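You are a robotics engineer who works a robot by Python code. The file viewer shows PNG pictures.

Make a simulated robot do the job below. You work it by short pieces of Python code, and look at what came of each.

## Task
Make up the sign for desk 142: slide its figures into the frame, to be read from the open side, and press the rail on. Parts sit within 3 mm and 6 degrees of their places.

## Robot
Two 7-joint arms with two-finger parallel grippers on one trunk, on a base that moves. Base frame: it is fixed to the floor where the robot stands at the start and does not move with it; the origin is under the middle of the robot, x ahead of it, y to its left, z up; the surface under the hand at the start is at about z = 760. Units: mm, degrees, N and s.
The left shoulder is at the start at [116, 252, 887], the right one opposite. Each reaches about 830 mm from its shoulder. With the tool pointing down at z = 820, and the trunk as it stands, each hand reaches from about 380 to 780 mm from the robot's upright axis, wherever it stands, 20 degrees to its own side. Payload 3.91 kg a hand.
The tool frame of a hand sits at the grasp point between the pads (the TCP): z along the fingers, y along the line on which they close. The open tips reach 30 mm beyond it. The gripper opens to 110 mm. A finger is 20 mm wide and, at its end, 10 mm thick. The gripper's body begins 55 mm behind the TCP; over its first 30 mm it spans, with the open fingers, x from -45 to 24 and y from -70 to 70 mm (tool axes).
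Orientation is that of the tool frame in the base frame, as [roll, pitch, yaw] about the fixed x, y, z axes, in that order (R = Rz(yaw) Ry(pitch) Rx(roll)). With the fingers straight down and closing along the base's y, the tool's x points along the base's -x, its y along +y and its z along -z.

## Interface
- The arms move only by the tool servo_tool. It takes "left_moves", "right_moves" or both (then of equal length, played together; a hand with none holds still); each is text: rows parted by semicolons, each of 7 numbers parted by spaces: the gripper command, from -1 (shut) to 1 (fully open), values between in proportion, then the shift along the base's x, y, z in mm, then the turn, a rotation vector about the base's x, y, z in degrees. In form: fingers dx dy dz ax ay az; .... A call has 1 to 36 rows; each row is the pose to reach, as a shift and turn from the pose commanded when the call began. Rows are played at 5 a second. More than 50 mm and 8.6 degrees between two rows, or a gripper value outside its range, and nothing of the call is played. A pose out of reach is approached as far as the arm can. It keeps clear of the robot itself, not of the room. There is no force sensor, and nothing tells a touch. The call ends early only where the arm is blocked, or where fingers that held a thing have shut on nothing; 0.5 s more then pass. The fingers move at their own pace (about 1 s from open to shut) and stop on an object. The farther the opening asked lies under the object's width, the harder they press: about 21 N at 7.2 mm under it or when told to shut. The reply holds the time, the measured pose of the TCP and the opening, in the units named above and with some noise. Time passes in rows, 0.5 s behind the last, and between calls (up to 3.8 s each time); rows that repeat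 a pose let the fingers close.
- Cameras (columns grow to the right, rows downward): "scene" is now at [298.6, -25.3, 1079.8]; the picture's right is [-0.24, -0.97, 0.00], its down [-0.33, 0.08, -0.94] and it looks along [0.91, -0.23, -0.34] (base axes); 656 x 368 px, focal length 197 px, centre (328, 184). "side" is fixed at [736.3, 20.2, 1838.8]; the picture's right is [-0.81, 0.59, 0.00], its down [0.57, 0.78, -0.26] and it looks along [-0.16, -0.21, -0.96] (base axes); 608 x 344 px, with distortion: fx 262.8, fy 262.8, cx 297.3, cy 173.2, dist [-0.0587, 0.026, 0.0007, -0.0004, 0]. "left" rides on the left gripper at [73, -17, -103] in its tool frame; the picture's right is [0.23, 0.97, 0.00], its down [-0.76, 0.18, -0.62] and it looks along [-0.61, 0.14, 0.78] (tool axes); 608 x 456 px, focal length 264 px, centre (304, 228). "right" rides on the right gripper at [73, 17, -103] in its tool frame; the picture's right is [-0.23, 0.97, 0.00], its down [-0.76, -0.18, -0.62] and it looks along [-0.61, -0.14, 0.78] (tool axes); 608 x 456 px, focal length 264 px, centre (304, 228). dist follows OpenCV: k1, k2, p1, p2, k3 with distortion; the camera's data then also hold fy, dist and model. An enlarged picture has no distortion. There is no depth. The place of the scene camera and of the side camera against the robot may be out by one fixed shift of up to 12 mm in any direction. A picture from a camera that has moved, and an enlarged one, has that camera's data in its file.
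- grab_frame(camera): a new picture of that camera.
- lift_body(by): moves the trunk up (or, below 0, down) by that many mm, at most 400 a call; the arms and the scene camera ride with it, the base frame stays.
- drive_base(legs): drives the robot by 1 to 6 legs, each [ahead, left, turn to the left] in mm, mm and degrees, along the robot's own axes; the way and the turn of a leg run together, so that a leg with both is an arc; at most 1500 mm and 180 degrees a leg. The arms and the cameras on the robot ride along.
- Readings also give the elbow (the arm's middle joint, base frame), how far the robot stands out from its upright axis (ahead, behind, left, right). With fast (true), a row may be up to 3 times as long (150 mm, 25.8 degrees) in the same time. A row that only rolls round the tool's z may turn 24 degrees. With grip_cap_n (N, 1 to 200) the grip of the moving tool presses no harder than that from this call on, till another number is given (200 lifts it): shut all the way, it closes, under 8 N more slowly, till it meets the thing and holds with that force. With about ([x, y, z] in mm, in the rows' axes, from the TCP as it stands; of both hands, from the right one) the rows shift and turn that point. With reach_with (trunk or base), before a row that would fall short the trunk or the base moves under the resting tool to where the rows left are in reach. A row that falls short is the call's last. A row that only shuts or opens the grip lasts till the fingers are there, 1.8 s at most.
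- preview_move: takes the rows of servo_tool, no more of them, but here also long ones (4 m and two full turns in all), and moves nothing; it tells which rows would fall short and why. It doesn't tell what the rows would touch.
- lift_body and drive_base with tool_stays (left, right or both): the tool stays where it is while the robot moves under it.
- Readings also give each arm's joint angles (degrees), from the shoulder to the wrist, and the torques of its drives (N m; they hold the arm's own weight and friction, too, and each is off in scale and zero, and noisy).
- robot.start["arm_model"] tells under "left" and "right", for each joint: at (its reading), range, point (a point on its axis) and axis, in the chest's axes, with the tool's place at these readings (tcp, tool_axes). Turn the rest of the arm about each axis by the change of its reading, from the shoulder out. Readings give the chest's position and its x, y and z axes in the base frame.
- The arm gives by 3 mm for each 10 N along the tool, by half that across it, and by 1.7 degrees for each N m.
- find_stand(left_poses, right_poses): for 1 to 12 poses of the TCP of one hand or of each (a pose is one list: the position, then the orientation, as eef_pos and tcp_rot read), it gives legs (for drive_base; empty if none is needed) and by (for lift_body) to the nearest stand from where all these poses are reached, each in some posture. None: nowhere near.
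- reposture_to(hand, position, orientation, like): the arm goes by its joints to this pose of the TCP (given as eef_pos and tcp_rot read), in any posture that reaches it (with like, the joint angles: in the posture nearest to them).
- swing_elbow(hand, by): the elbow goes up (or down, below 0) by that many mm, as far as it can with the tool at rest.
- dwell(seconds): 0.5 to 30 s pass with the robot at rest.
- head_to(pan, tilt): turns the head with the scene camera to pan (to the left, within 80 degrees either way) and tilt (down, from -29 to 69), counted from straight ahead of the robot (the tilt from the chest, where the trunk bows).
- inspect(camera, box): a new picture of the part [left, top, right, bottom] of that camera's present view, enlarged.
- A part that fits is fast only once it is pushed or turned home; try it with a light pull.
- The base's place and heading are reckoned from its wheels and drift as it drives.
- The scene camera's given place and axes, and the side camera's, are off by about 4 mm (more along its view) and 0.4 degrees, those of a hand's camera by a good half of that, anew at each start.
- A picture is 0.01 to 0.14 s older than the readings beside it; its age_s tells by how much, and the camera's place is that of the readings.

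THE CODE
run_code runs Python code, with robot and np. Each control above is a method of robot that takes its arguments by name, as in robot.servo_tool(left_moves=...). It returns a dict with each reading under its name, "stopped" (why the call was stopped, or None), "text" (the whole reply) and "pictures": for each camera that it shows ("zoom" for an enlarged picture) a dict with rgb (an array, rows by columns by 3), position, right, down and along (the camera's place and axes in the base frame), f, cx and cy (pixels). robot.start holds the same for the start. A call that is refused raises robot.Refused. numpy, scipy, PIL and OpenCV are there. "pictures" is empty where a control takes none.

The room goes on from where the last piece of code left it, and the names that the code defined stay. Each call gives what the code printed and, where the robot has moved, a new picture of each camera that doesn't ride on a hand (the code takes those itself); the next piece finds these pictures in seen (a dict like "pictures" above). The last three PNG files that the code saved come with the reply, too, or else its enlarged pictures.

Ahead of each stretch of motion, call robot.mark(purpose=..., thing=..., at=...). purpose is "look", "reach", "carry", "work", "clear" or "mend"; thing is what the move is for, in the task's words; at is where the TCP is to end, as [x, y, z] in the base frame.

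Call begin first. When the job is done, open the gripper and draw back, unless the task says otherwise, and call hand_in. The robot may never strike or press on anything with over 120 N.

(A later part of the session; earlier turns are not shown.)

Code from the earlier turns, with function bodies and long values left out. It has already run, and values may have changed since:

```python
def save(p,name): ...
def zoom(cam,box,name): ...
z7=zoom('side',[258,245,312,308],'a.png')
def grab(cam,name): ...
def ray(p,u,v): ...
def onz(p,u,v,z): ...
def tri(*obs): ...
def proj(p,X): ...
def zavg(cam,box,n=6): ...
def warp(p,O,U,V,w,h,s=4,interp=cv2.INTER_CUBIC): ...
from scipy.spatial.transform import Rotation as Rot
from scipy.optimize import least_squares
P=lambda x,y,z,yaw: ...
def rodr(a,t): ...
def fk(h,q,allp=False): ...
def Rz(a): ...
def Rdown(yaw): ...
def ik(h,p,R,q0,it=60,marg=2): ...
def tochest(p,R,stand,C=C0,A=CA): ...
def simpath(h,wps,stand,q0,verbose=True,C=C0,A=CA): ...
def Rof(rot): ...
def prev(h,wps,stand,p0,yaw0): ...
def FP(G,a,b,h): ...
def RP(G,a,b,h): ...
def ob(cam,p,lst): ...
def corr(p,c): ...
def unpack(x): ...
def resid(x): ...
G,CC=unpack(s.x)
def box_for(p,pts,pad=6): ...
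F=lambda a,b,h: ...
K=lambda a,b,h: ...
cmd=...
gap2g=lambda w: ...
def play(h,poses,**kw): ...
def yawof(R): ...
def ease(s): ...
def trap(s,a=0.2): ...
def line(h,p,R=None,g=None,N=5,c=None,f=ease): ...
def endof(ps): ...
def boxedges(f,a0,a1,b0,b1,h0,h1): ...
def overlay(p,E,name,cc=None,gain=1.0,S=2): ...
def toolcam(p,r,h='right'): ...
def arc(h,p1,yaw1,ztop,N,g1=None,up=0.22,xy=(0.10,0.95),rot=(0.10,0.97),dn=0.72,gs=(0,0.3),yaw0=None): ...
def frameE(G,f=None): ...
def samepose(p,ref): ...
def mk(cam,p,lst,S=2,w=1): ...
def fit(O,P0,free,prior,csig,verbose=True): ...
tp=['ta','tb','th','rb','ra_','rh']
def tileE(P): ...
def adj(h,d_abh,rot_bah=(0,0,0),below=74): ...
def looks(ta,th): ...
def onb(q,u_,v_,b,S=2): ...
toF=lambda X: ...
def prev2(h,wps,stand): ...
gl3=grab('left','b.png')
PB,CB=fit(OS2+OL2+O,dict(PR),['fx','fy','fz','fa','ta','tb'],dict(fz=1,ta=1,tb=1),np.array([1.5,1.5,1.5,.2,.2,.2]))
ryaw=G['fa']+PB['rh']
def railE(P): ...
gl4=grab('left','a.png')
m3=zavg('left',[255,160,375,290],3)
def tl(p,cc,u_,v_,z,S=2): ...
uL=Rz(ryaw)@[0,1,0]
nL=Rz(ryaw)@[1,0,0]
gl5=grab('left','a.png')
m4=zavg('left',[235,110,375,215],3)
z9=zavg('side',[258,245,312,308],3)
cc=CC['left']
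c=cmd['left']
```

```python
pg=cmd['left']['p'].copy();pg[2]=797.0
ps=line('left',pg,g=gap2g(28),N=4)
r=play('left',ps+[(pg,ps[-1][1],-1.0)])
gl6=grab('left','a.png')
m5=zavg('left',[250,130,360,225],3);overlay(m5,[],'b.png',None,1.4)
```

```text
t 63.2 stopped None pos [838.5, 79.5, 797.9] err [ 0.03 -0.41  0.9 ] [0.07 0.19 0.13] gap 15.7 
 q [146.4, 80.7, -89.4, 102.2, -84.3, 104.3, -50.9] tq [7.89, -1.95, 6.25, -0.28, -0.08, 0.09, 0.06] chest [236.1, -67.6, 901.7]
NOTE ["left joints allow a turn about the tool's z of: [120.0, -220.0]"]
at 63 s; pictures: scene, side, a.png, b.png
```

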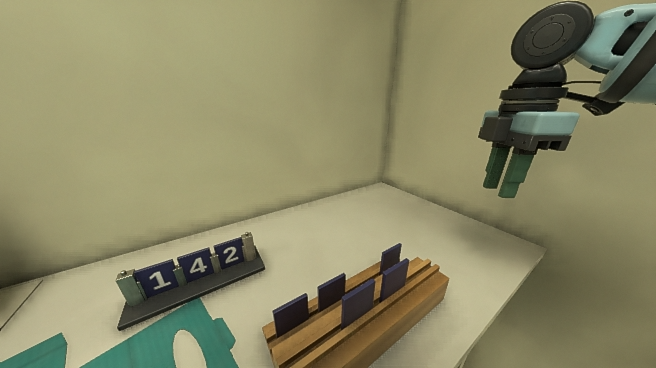

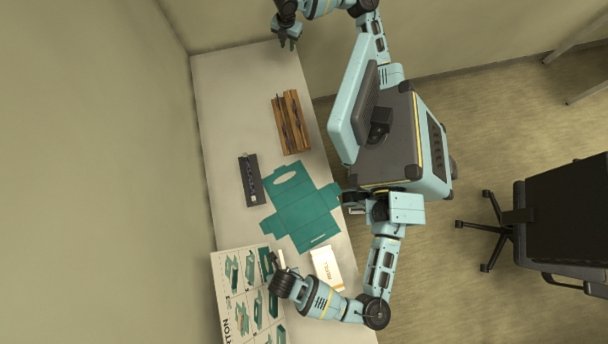

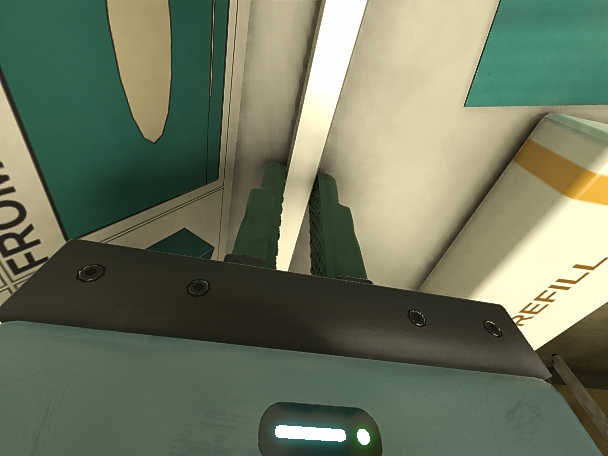

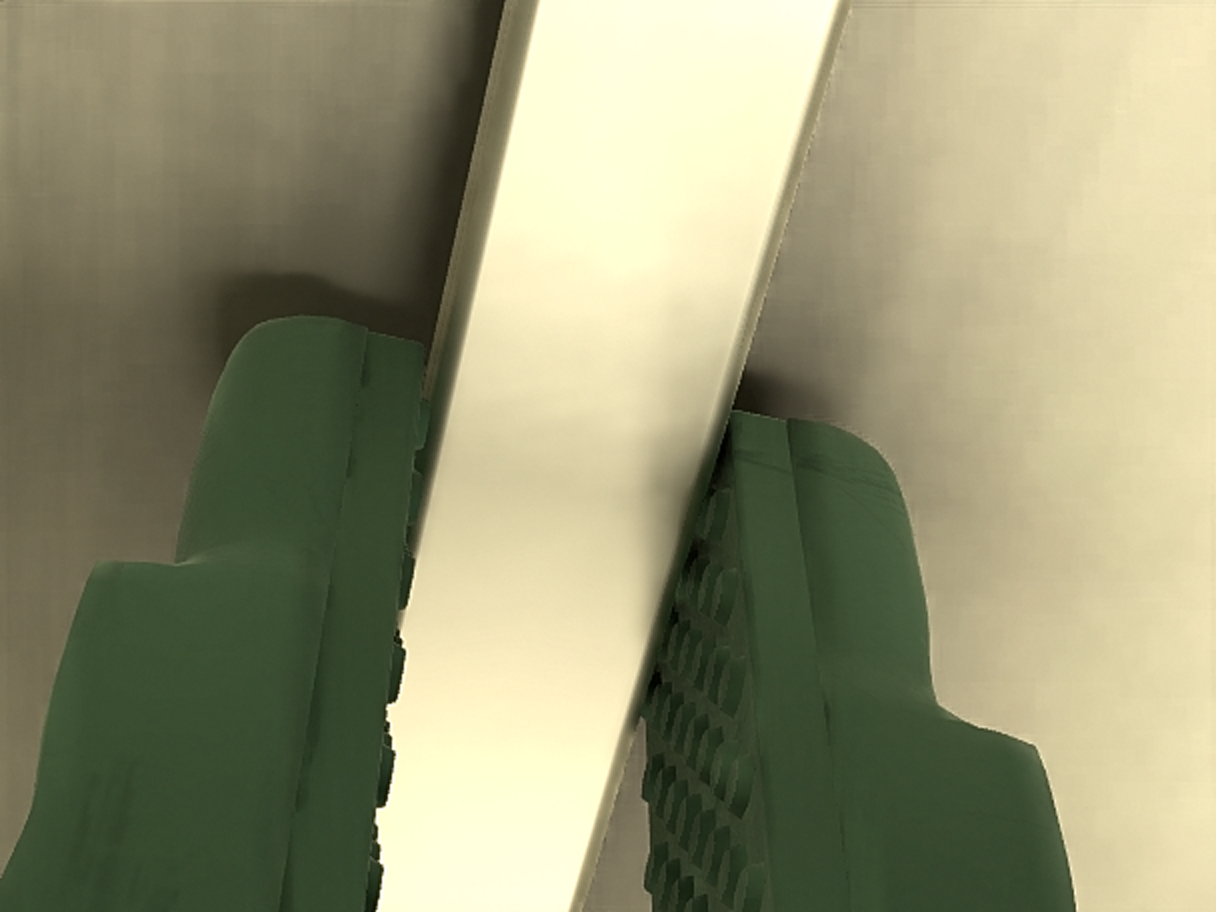

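```python
tgt=F(3,7,0);tgt[2]=886
robot.mark(purpose='carry',thing='rail',at=[float(tgt[0]),float(tgt[1]),868])
r=play('left',arc('left',tgt,270+G['fa'],897,19,up=0.4,xy=(0.1,0.97),dn=0.75))
pts=[F(110,0,105),F(-110,0,105),F(110,-10,30),F(-110,-10,30)]
s=robot.grab_frame(camera='scene')['pictures']['scene']
d2=zavg('scene',box_for(s,pts,3),3);overlay(d2,[],'a.png',None,1.2)
gl7=grab('left','b.png');overlay(gl7,[],'b.png')
z10=zavg('side',[225,148,280,212],3);overlay(z10,[],'c.png')
```

```text
max step [37.28  0.04]
t 67.5 stopped None pos [737.8, -308.2, 886.9] err [ 0.58 -0.51  0.9 ] [-0.21 -0.24  0.17] gap 15.7 
 q [150.7, 17.8, -88.1, 64.2, -77.0, 104.3, -25.3] tq [14.69, 1.15, 5.8, -1.27, -0.07, 0.06, 0.02] chest [235.5, -67.9, 900.0]
NOTE ["left joints allow a turn about the tool's z of: [140.0, -200.0]"]
at 67 s; pictures: scene, side, a.png, b.png, c.png
```

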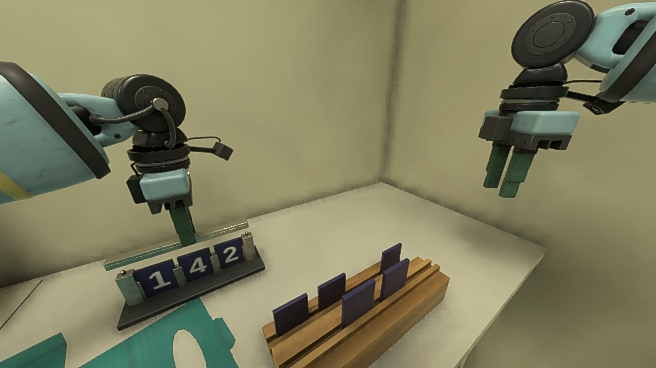

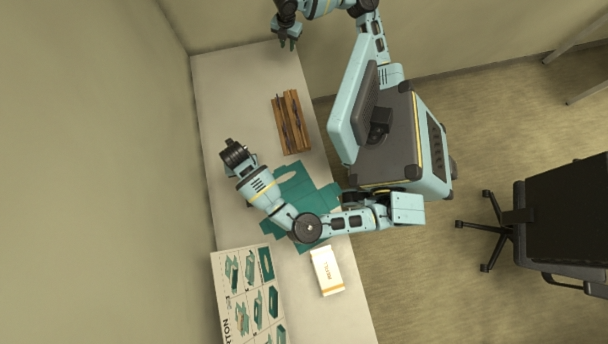

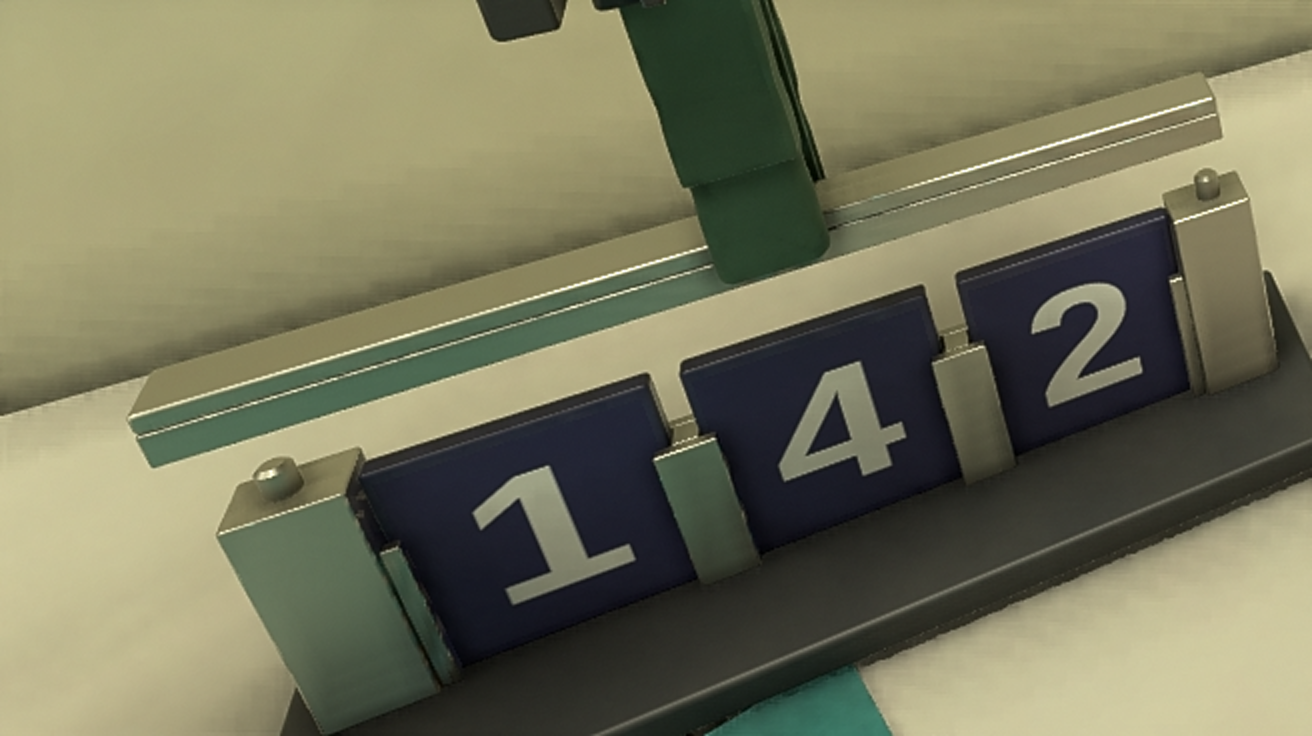

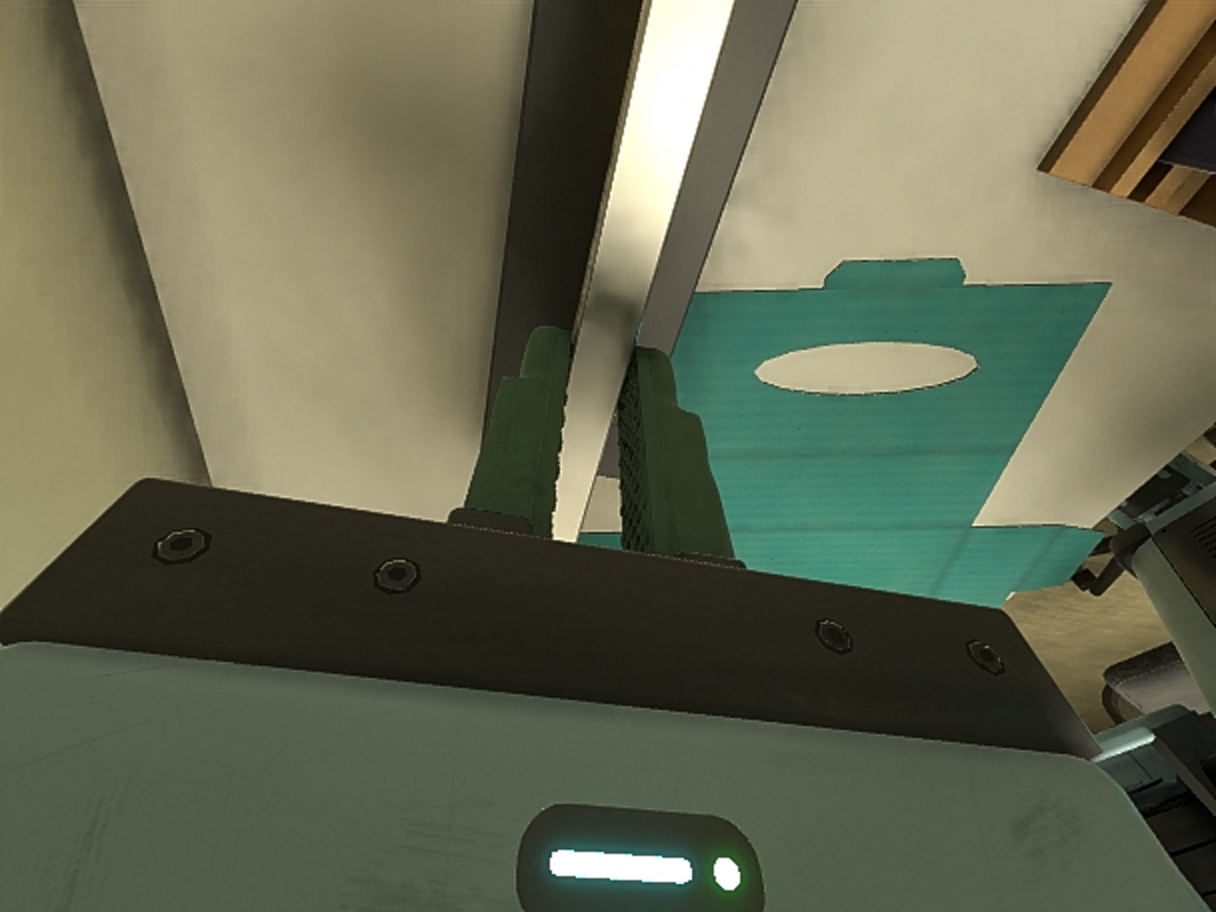

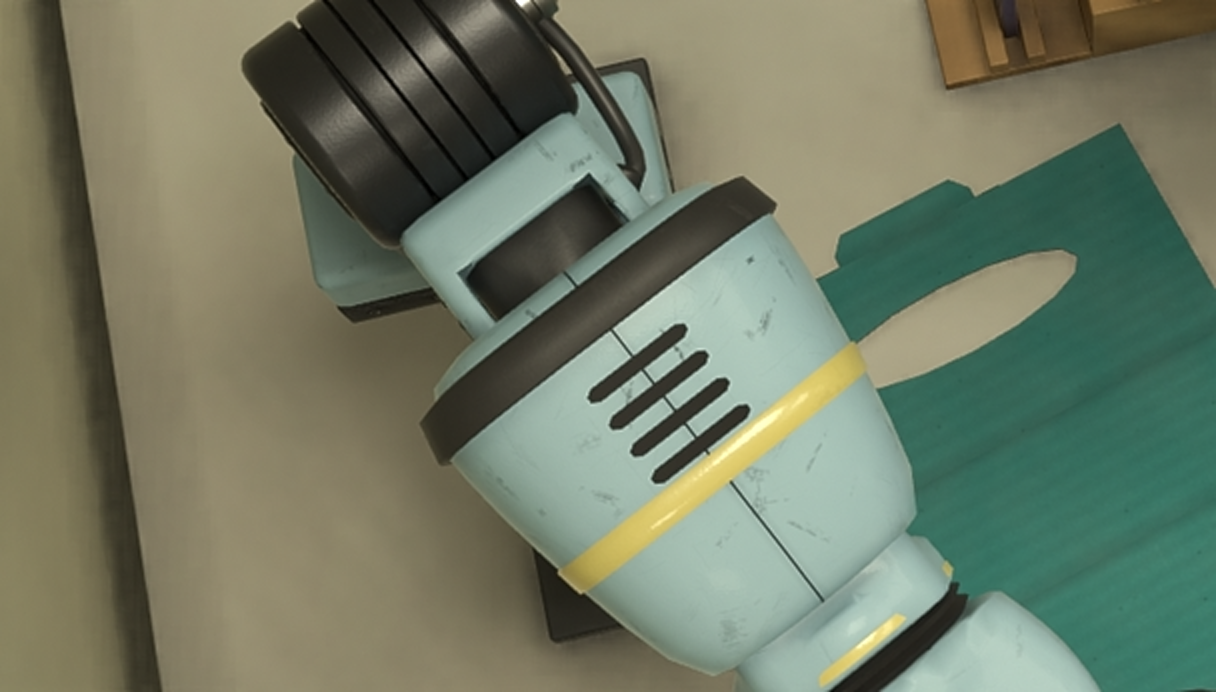

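```python
def ends(h1):
    s=robot.grab_frame(camera='scene')['pictures']['scene']
    A=zavg('scene',box_for(s,[F(105,8,h1),F(70,8,h1),F(105,-10,50),F(70,-10,50)],2),4)
    B=zavg('scene',box_for(s,[F(-105,8,h1),F(-70,8,h1),F(-105,-10,50),F(-70,-10,50)],2),4)
    return A,B
dA,dB=ends(98);overlay(dA,[],'a.png',None,1.2);overlay(dB,[],'b.png',None,1.2)
m6=zavg('left',[200,0,440,180],4);overlay(m6,[],'c.png',None,1.2)
```

```text
at 67 s; pictures: a.png, b.png, c.png
```

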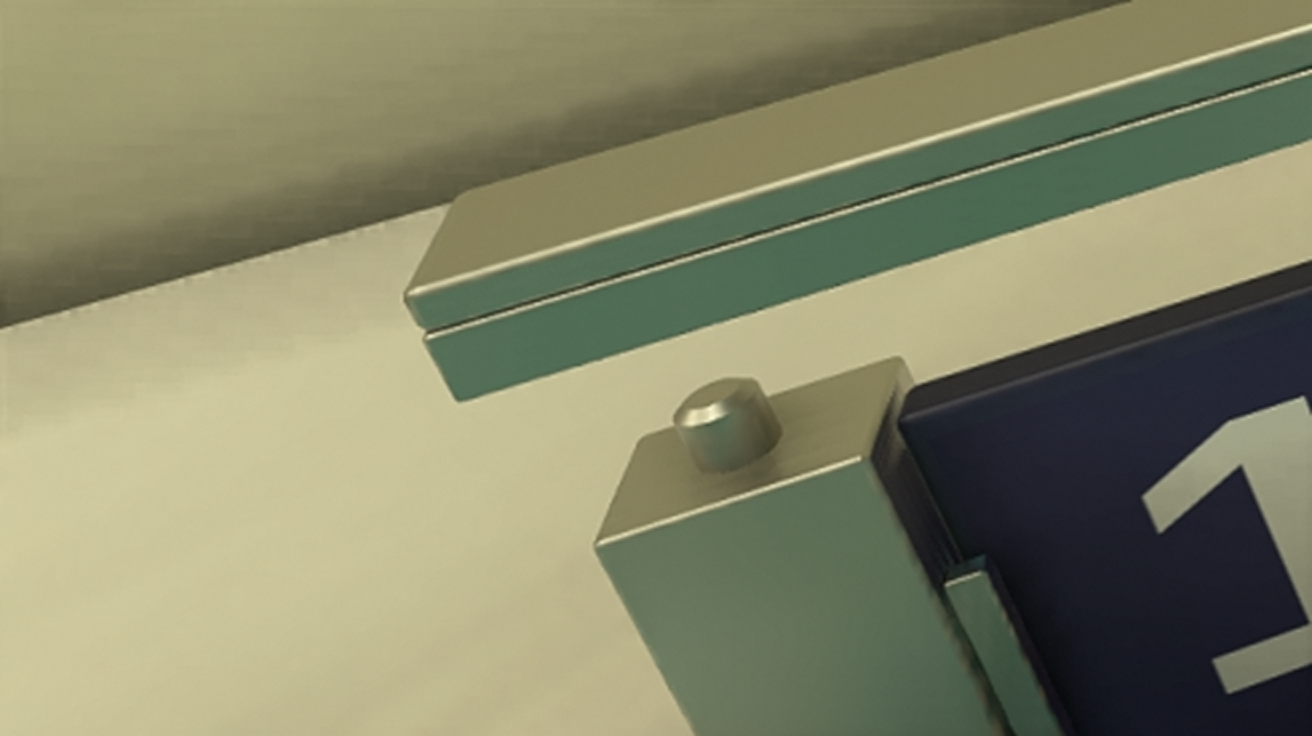

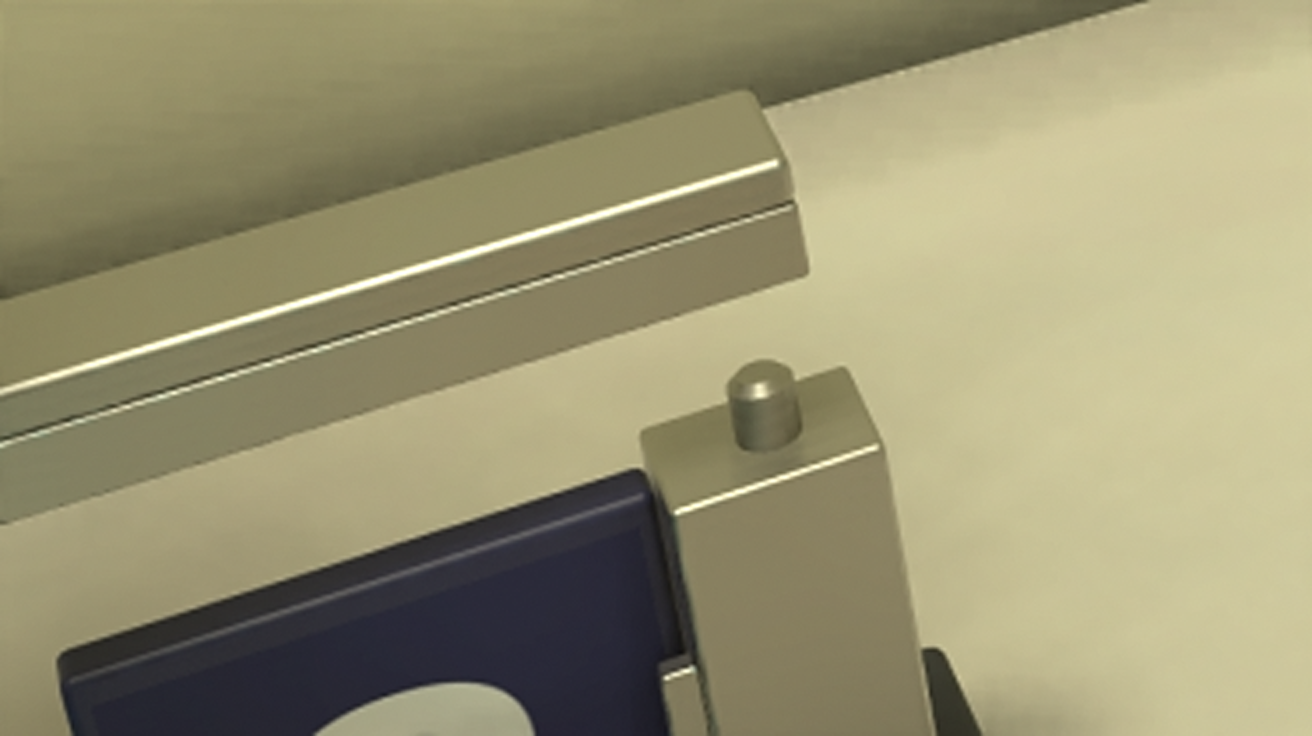

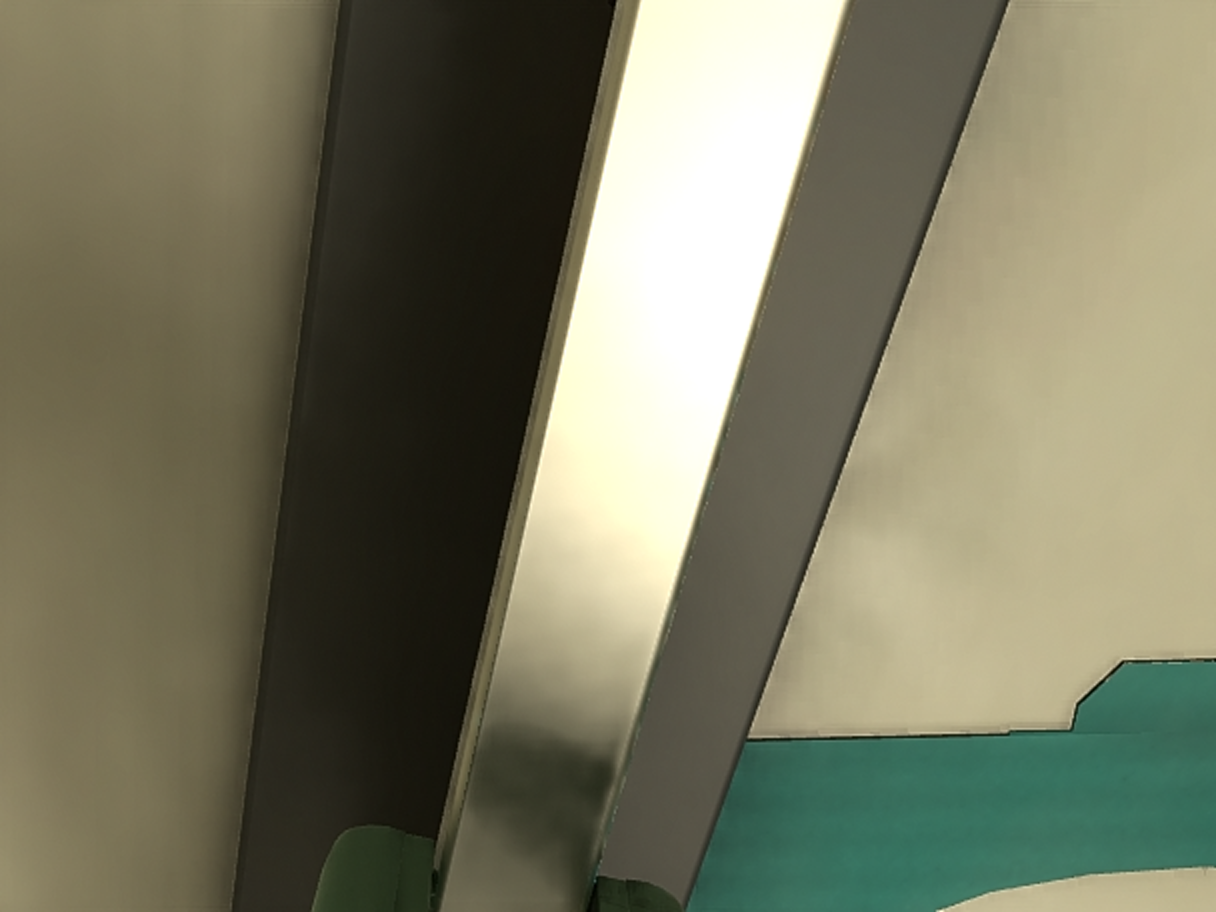

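```python
g15=grab('right','a.png')
m7=zavg('left',[265,140,345,275],4);overlay(m7,[],'b.png',None,1.4)
```

```text
at 67 s; pictures: a.png, b.png
```

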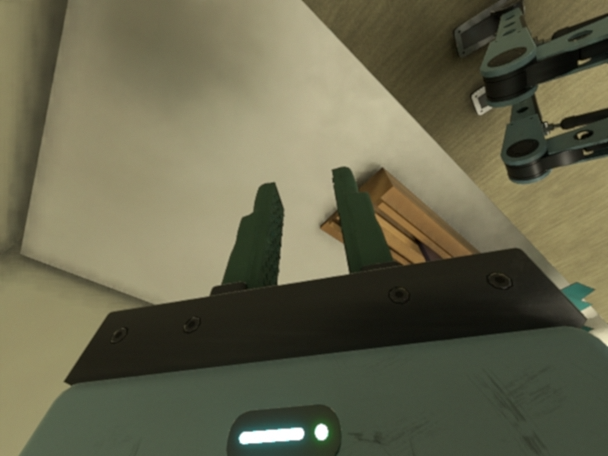

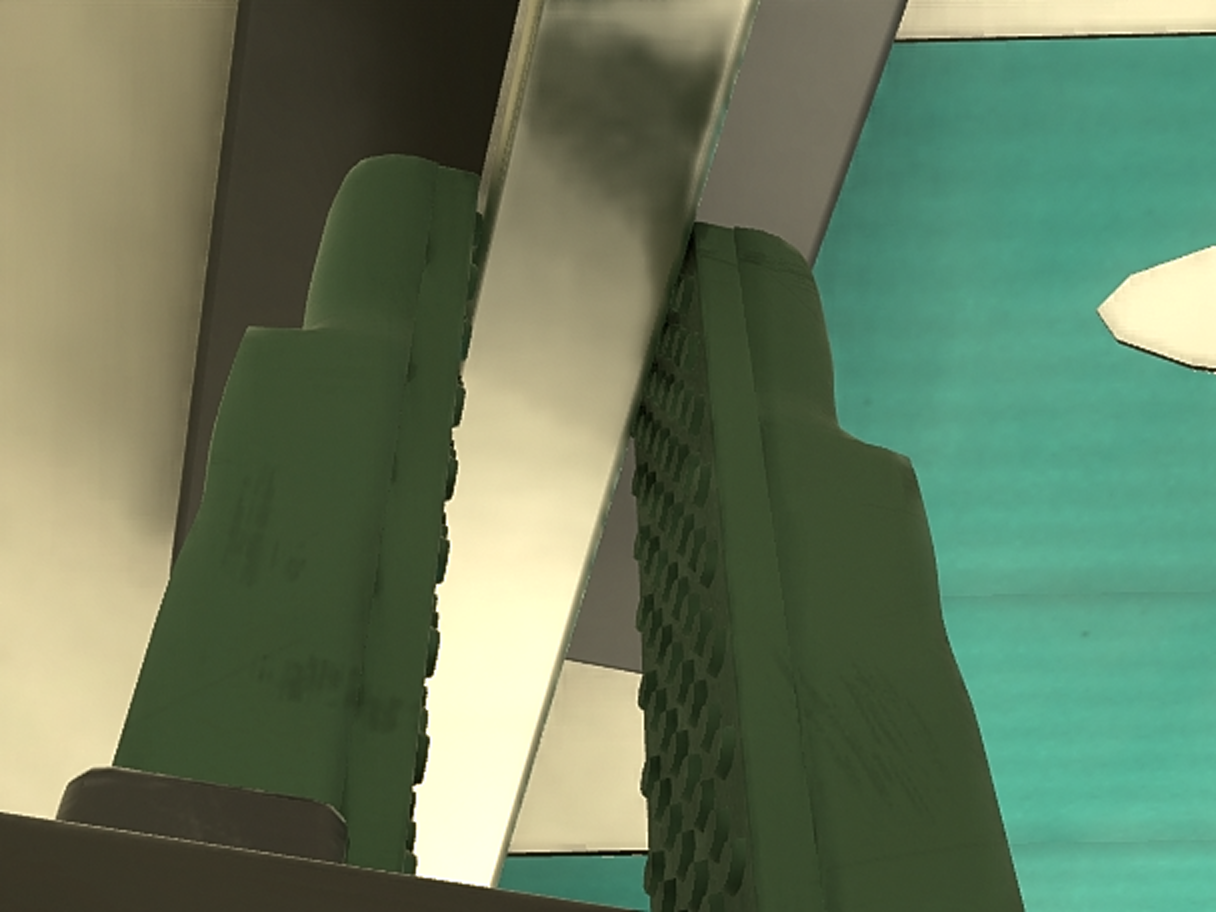

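```python
def mkl(cam,p,lst,S=2,w=1): return [(cam,p,compile(e,'','eval'),(a+.5)/S-.5,(b+.5)/S-.5,e,w) for e,a,b in lst]
def fit2(O,LN,P0,free,prior,csig,C0,verbose=True):
    cams=sorted({o[0] for o in O+LN});nk=len(free)
    def unpack(x):
        P=dict(P0);P.update(zip(free,x[:nk]));return P,{c:x[nk+6*i:nk+6*i+6] for i,c in enumerate(cams)}
    def res(x):
        P,C=unpack(x);env=dict(P);env['F']=lambda a,b,h:FP(P,a,b,h)
        Rt=Rz(P['fa'])@Rot.from_rotvec([P['rb'],P['ra_'],P['rh']],degrees=True).as_matrix()
        env['T']=lambda a,b,h:FP(P,P['ta'],P['tb'],P['th'])+Rt@[b,a,h]
        r=[(proj(corr(p,C[c]),eval(e,env))-[u_,v_])*w for c,p,e,u_,v_,_,w in O];l=[]
        for c,p,e,u_,v_,_,w in LN:
            A,B=proj(corr(p,C[c]),np.array(eval(e,env)));d=(B-A)/np.linalg.norm(B-A);l.append(w*(d[0]*(v_-A[1])-d[1]*(u_-A[0])))
        return np.r_[np.ravel(r),l,np.ravel([(C[c]-C0[c])/csig for c in cams]),[(P[k]-P0[k])/s for k,s in prior.items()]]
    s=least_squares(res,np.r_[[P0[k] for k in free],np.ravel([C0[c] for c in cams])],loss='soft_l1')
    P,C=unpack(s.x);rr=res(s.x);r=rr[:2*len(O)].reshape(-1,2)
    sd=np.sqrt(np.diag(np.linalg.pinv(s.jac.T@s.jac)))
    if verbose:
        print({k:(round(float(P[k]),2),round(float(d),2)) for k,d in zip(free,sd)},'rms %.2f'%r.std());print(C);print('lines',rr[2*len(O):2*len(O)+len(LN)])
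        for o,e in zip(O,r):
            if np.linalg.norm(e)>1.8:print(o[0],o[5],e)
    return P,C
OF3=mk('scene',dA,[('F(Ao,-Dp,Hp)',593,546),('F(Ai,-Dp,Hp)',866,456),('F(Ai,Dp,Hp)',901,354),('F(Ao,Dp,Hp)',639,438)],w=.7)
OF3+=mk('scene',dB,[('F(-Ai,-Dp,Hp)',673,514),('F(-Ao,-Dp,Hp)',885,444),('F(-Ao,Dp,Hp)',847,365),('F(-Ai,Dp,Hp)',638,431)],w=.7)
OF3+=mk('scene',d2,[('F(Ad+wl,-g-tw,Hw)',654,459),('F(Ad-wl,-g-tw,Hw)',717,438),('F(-Ad+wl,-g-tw,Hw)',933,363),('F(-Ad-wl,-g-tw,Hw)',986,345),('F(-Ao,-Dp,0)',1277,368),('F(-Ai,-Dp,0)',1209,394),('F(Ad+wl,-g-tw,0)',702,586),('F(Ad-wl,-g-tw,0)',761,563),('F(-Ad+wl,-g-tw,0)',966,485),('F(-Ad-wl,-g-tw,0)',1015,466)])
OT=mk('scene',dA,[('T(L,-D,0)',458,403),('T(L,-D,Hr)',401,296),('T(L,D,Hr)',456,193)],w=.7)+mk('scene',dB,[('T(-L,-D,0)',809,273),('T(-L,-D,Hr)',788,157),('T(-L,D,Hr)',753,87)],w=.7)
bb='(F(-60,Bd,-1),F(60,Bd,-1))';bf='(F(-60,-Bd,-1),F(60,-Bd,-1))';rbk='(T(-60,D,0.3),T(60,D,0.3))';rf='(T(-60,-D,Hr-1),T(60,-D,Hr-1))'
LN=mkl('left',m6,[(bb,338,10),(bb,232,900),(bf,1005,10),(bf,689,900),(rbk,614,10),(rbk,439,830),(rf,850,10),(rf,600,860)])+mkl('left',m7,[(rf,497,880),(rf,755,10),(bb,172,560),(bb,238,10),('(F(Bl,-30,-1),F(Bl,30,-1))',600,666)])
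P0=dict(G,ta=0,tb=0,th=80,rb=0,ra_=0,rh=0,L=G['Ao'],D=G['Dp'],Hr=12.5)
for pri in (dict(L=.1),dict(L=2)):
    PQ,CQ=fit2(OF3+OT,LN,P0,tp+['L','D','Hr','Bd'],dict(ra_=.4,D=.2,Bd=.5,**pri),np.array([8,8,8,.3,.3,.3]),{'scene':CC['scene'],'left':np.zeros(6)})
overlay(dA,frameE(G)+railE(PQ),'a.png',CQ['scene'],1.2,1);overlay(dB,frameE(G)+railE(PQ),'b.png',CQ['scene'],1.2,1);overlay(m6,frameE(PQ)+railE(PQ),'c.png',CQ['left'],1.2)
```

```text
{'ta': (3.56, 0.17), 'tb': (1.37, 0.45), 'th': (76.61, 0.37), 'rb': (-0.23, 0.12), 'ra_': (0.02, 0.38), 'rh': (0.33, 0.13), 'L': (100.06, 0.09), 'D': (7.74, 0.14), 'Hr': (12.45, 0.29), 'Bd': (38.83, 0.45)} rms 0.43
{'left': array([ 9.29,  1.36,  5.44, -0.04,  0.23, -0.2 ]), 'scene': array([-0.52,  2.3 , -0.61, -0.43, -0.28,  0.16])}
lines [-0.09  0.26 -0.1   0.4  -0.03  0.83  0.2  -0.24  0.07 -0.49  0.1  -0.36  0.02]
{'ta': (3.56, 0.18), 'tb': (1.43, 0.64), 'th': (76.57, 0.48), 'rb': (-0.23, 0.12), 'ra_': (0.02, 0.38), 'rh': (0.33, 0.13), 'L': (100.09, 0.23), 'D': (7.73, 0.14), 'Hr': (12.45, 0.29), 'Bd': (38.83, 0.45)} rms 0.43
{'left': array([ 9.15,  1.35,  5.5 , -0.04,  0.25, -0.18]), 'scene': array([-0.49,  2.33, -0.62, -0.43, -0.28,  0.16])}
lines [-0.09  0.26 -0.1   0.43 -0.04  0.81  0.21 -0.24  0.05 -0.49  0.11 -0.36  0.02]
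at 67 s; pictures: a.png, b.png, c.png
```

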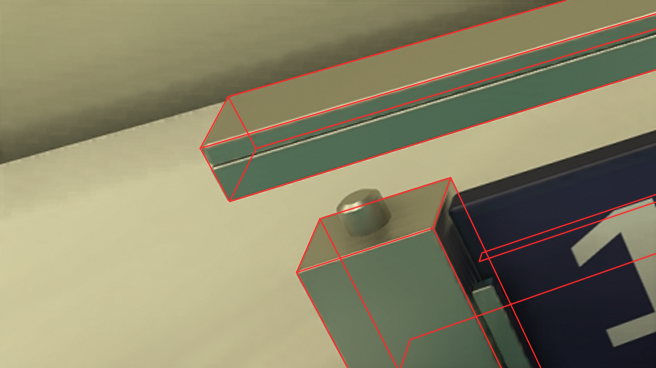

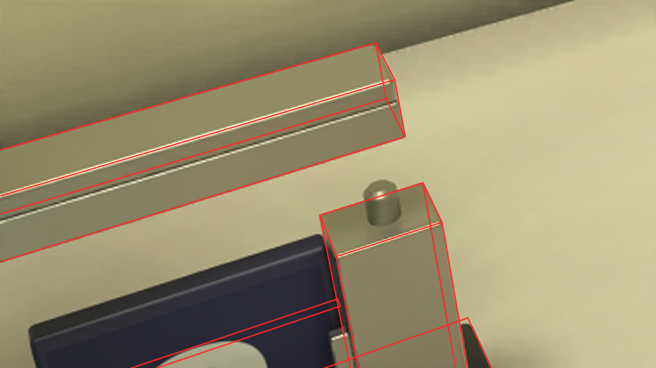

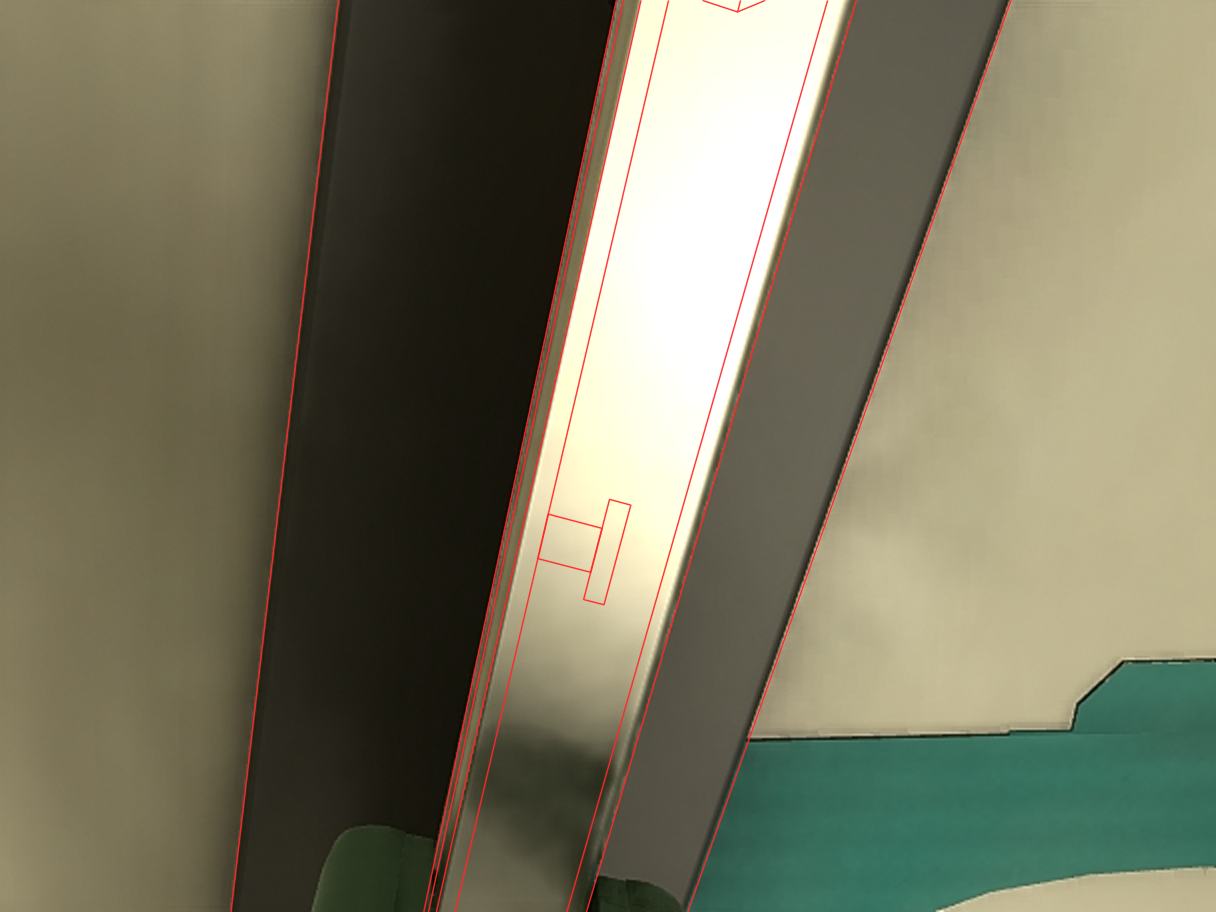

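```python
p,R=adj('left',[-3.56,-1.35,-9.6],[0.2,0,-0.33],below=32)
r=play('left',line('left',p,R,N=3))
dA2,dB2=ends(88);dA2=samepose(dA2,dA);dB2=samepose(dB2,dB)
Pn=dict(PQ,ta=0,tb=0,th=67,rb=0,ra_=0,rh=0)
overlay(dA2,[],'a.png',CQ['scene'],1.2);overlay(dB2,[],'b.png',CQ['scene'],1.2)
m8=zavg('left',[200,0,440,180],4);overlay(m8,[],'c.png',None,1.2)
```

```text
t 68.4 stopped None pos [735.8, -309.8, 876.7] err [1.21 0.78 0.3 ] [0.04 0.09 0.  ] gap 15.7 
 q [149.9, 17.6, -88.3, 64.7, -77.2, 103.9, -25.2] tq [14.86, 1.88, 5.91, -1.27, -0.03, 0.09, 0.08] chest [235.5, -67.9, 900.0]
NOTE ["left joints allow a turn about the tool's z of: [140.0, -200.0]"]
at 68 s; pictures: scene, side, a.png, b.png, c.png
```

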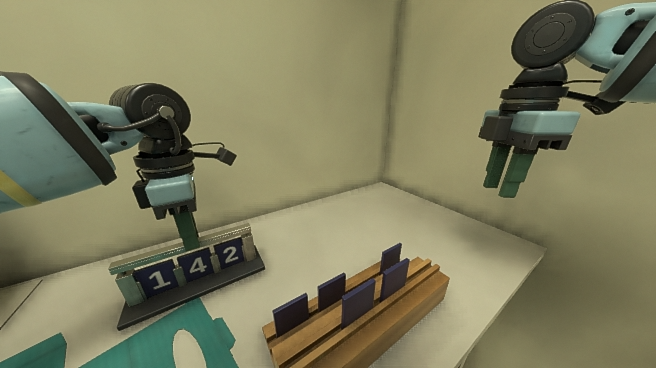

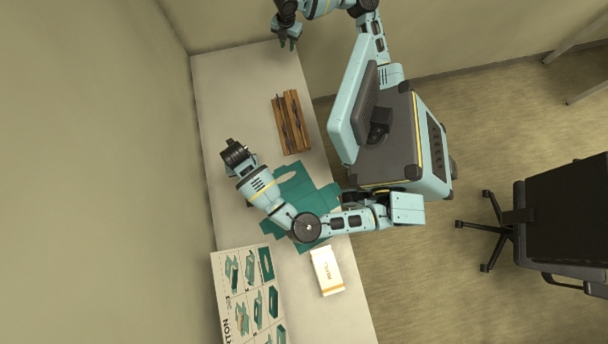

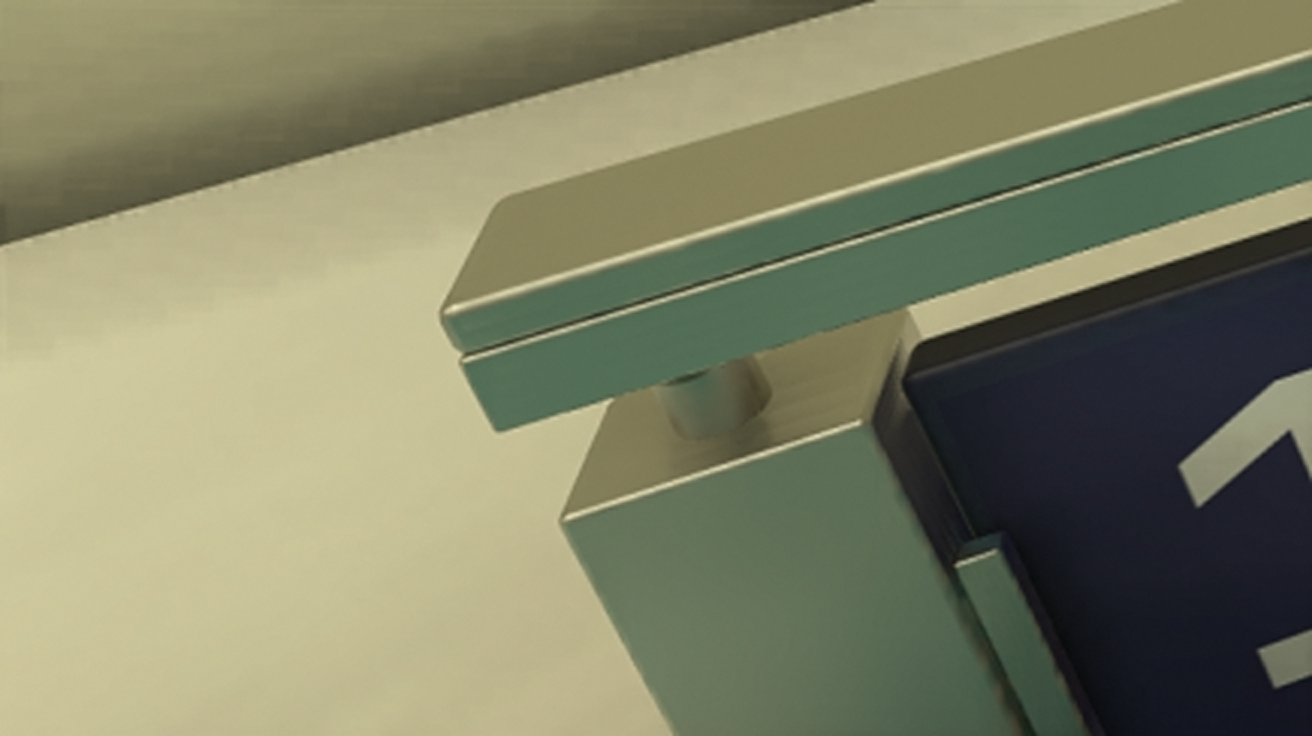

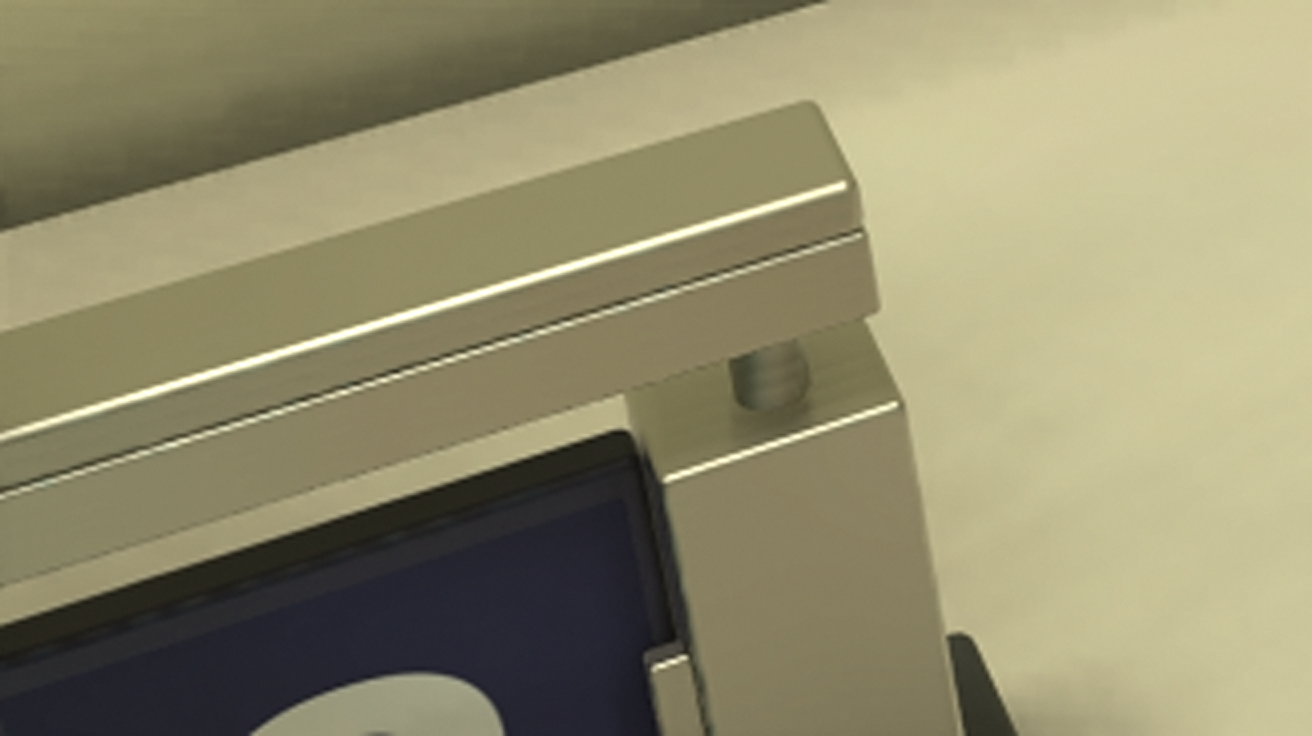

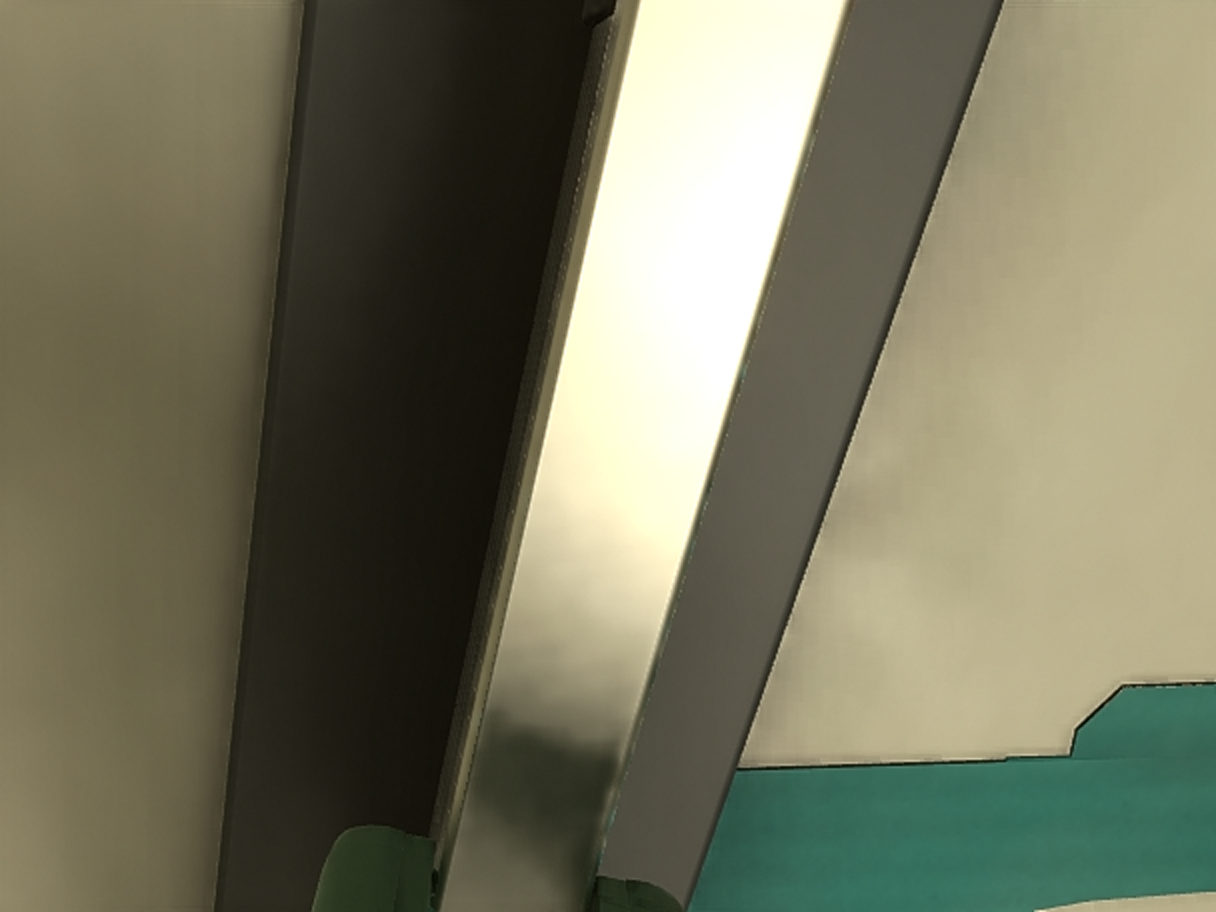

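```python
m9=zavg('left',[300,0,370,45],5);overlay(m9,[],'a.png',None,2.5)
OF4=mk('scene',dA2,[('F(Ao,-Dp,Hp)',558,521),('F(Ai,-Dp,Hp)',867,419)],w=.7)+mk('scene',dB2,[('F(-Ai,-Dp,Hp)',663,482),('F(-Ao,-Dp,Hp)',905,401)],w=.7)
OT=mk('scene',dA2,[('T(L,-D,0)',499,434),('T(L,-D,Hr)',436,314),('T(L,D,Hr)',498,197)],w=.7)+mk('scene',dB2,[('T(-L,-D,0)',880,312),('T(-L,-D,Hr)',856,179),('T(-L,D,Hr)',816,97)],w=.7)
LN=mkl('left',m8,[(bb,302,10),(bb,216,900),(bf,999,10),(bf,691,900),(rbk,614,10),(rbk,439,830),(rf,850,10),(rf,600,860)])+mkl('left',samepose(m7,m8),[(rf,497,880),(rf,755,10)])
PQ2,CQ2=fit2(OF3+OF4+OT,LN,dict(Pn,L=G['Ao'],D=G['Dp']),tp+['L','D','Hr','Bd'],dict(ra_=.4,D=.2,Bd=.5,L=.1),np.array([3,3,3,.3,.3,.3]),{'scene':np.r_[CQ['scene'][:3],CC['scene'][3:]],'left':np.r_[CQ['left'][:3],0,0,0]})
overlay(m9,frameE(PQ2)+railE(PQ2),'b.png',CQ2['left'],2.5)
```

```text
{'ta': (0.7, 0.13), 'tb': (-0.05, 0.34), 'th': (67.05, 0.31), 'rb': (0.02, 0.12), 'ra_': (0.12, 0.4), 'rh': (-0.24, 0.14), 'L': (100.06, 0.09), 'D': (7.66, 0.11), 'Hr': (12.66, 0.26), 'Bd': (38.65, 0.33)} rms 0.42
{'left': array([10.01,  1.12,  6.12, -0.03,  0.08, -0.05]), 'scene': array([-0.53,  2.29, -0.53, -0.43, -0.29,  0.16])}
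lines [ 0.03 -0.16 -0.18  0.39 -0.16  0.72  0.33 -0.21  0.02 -0.43]
at 68 s; pictures: a.png, b.png
```

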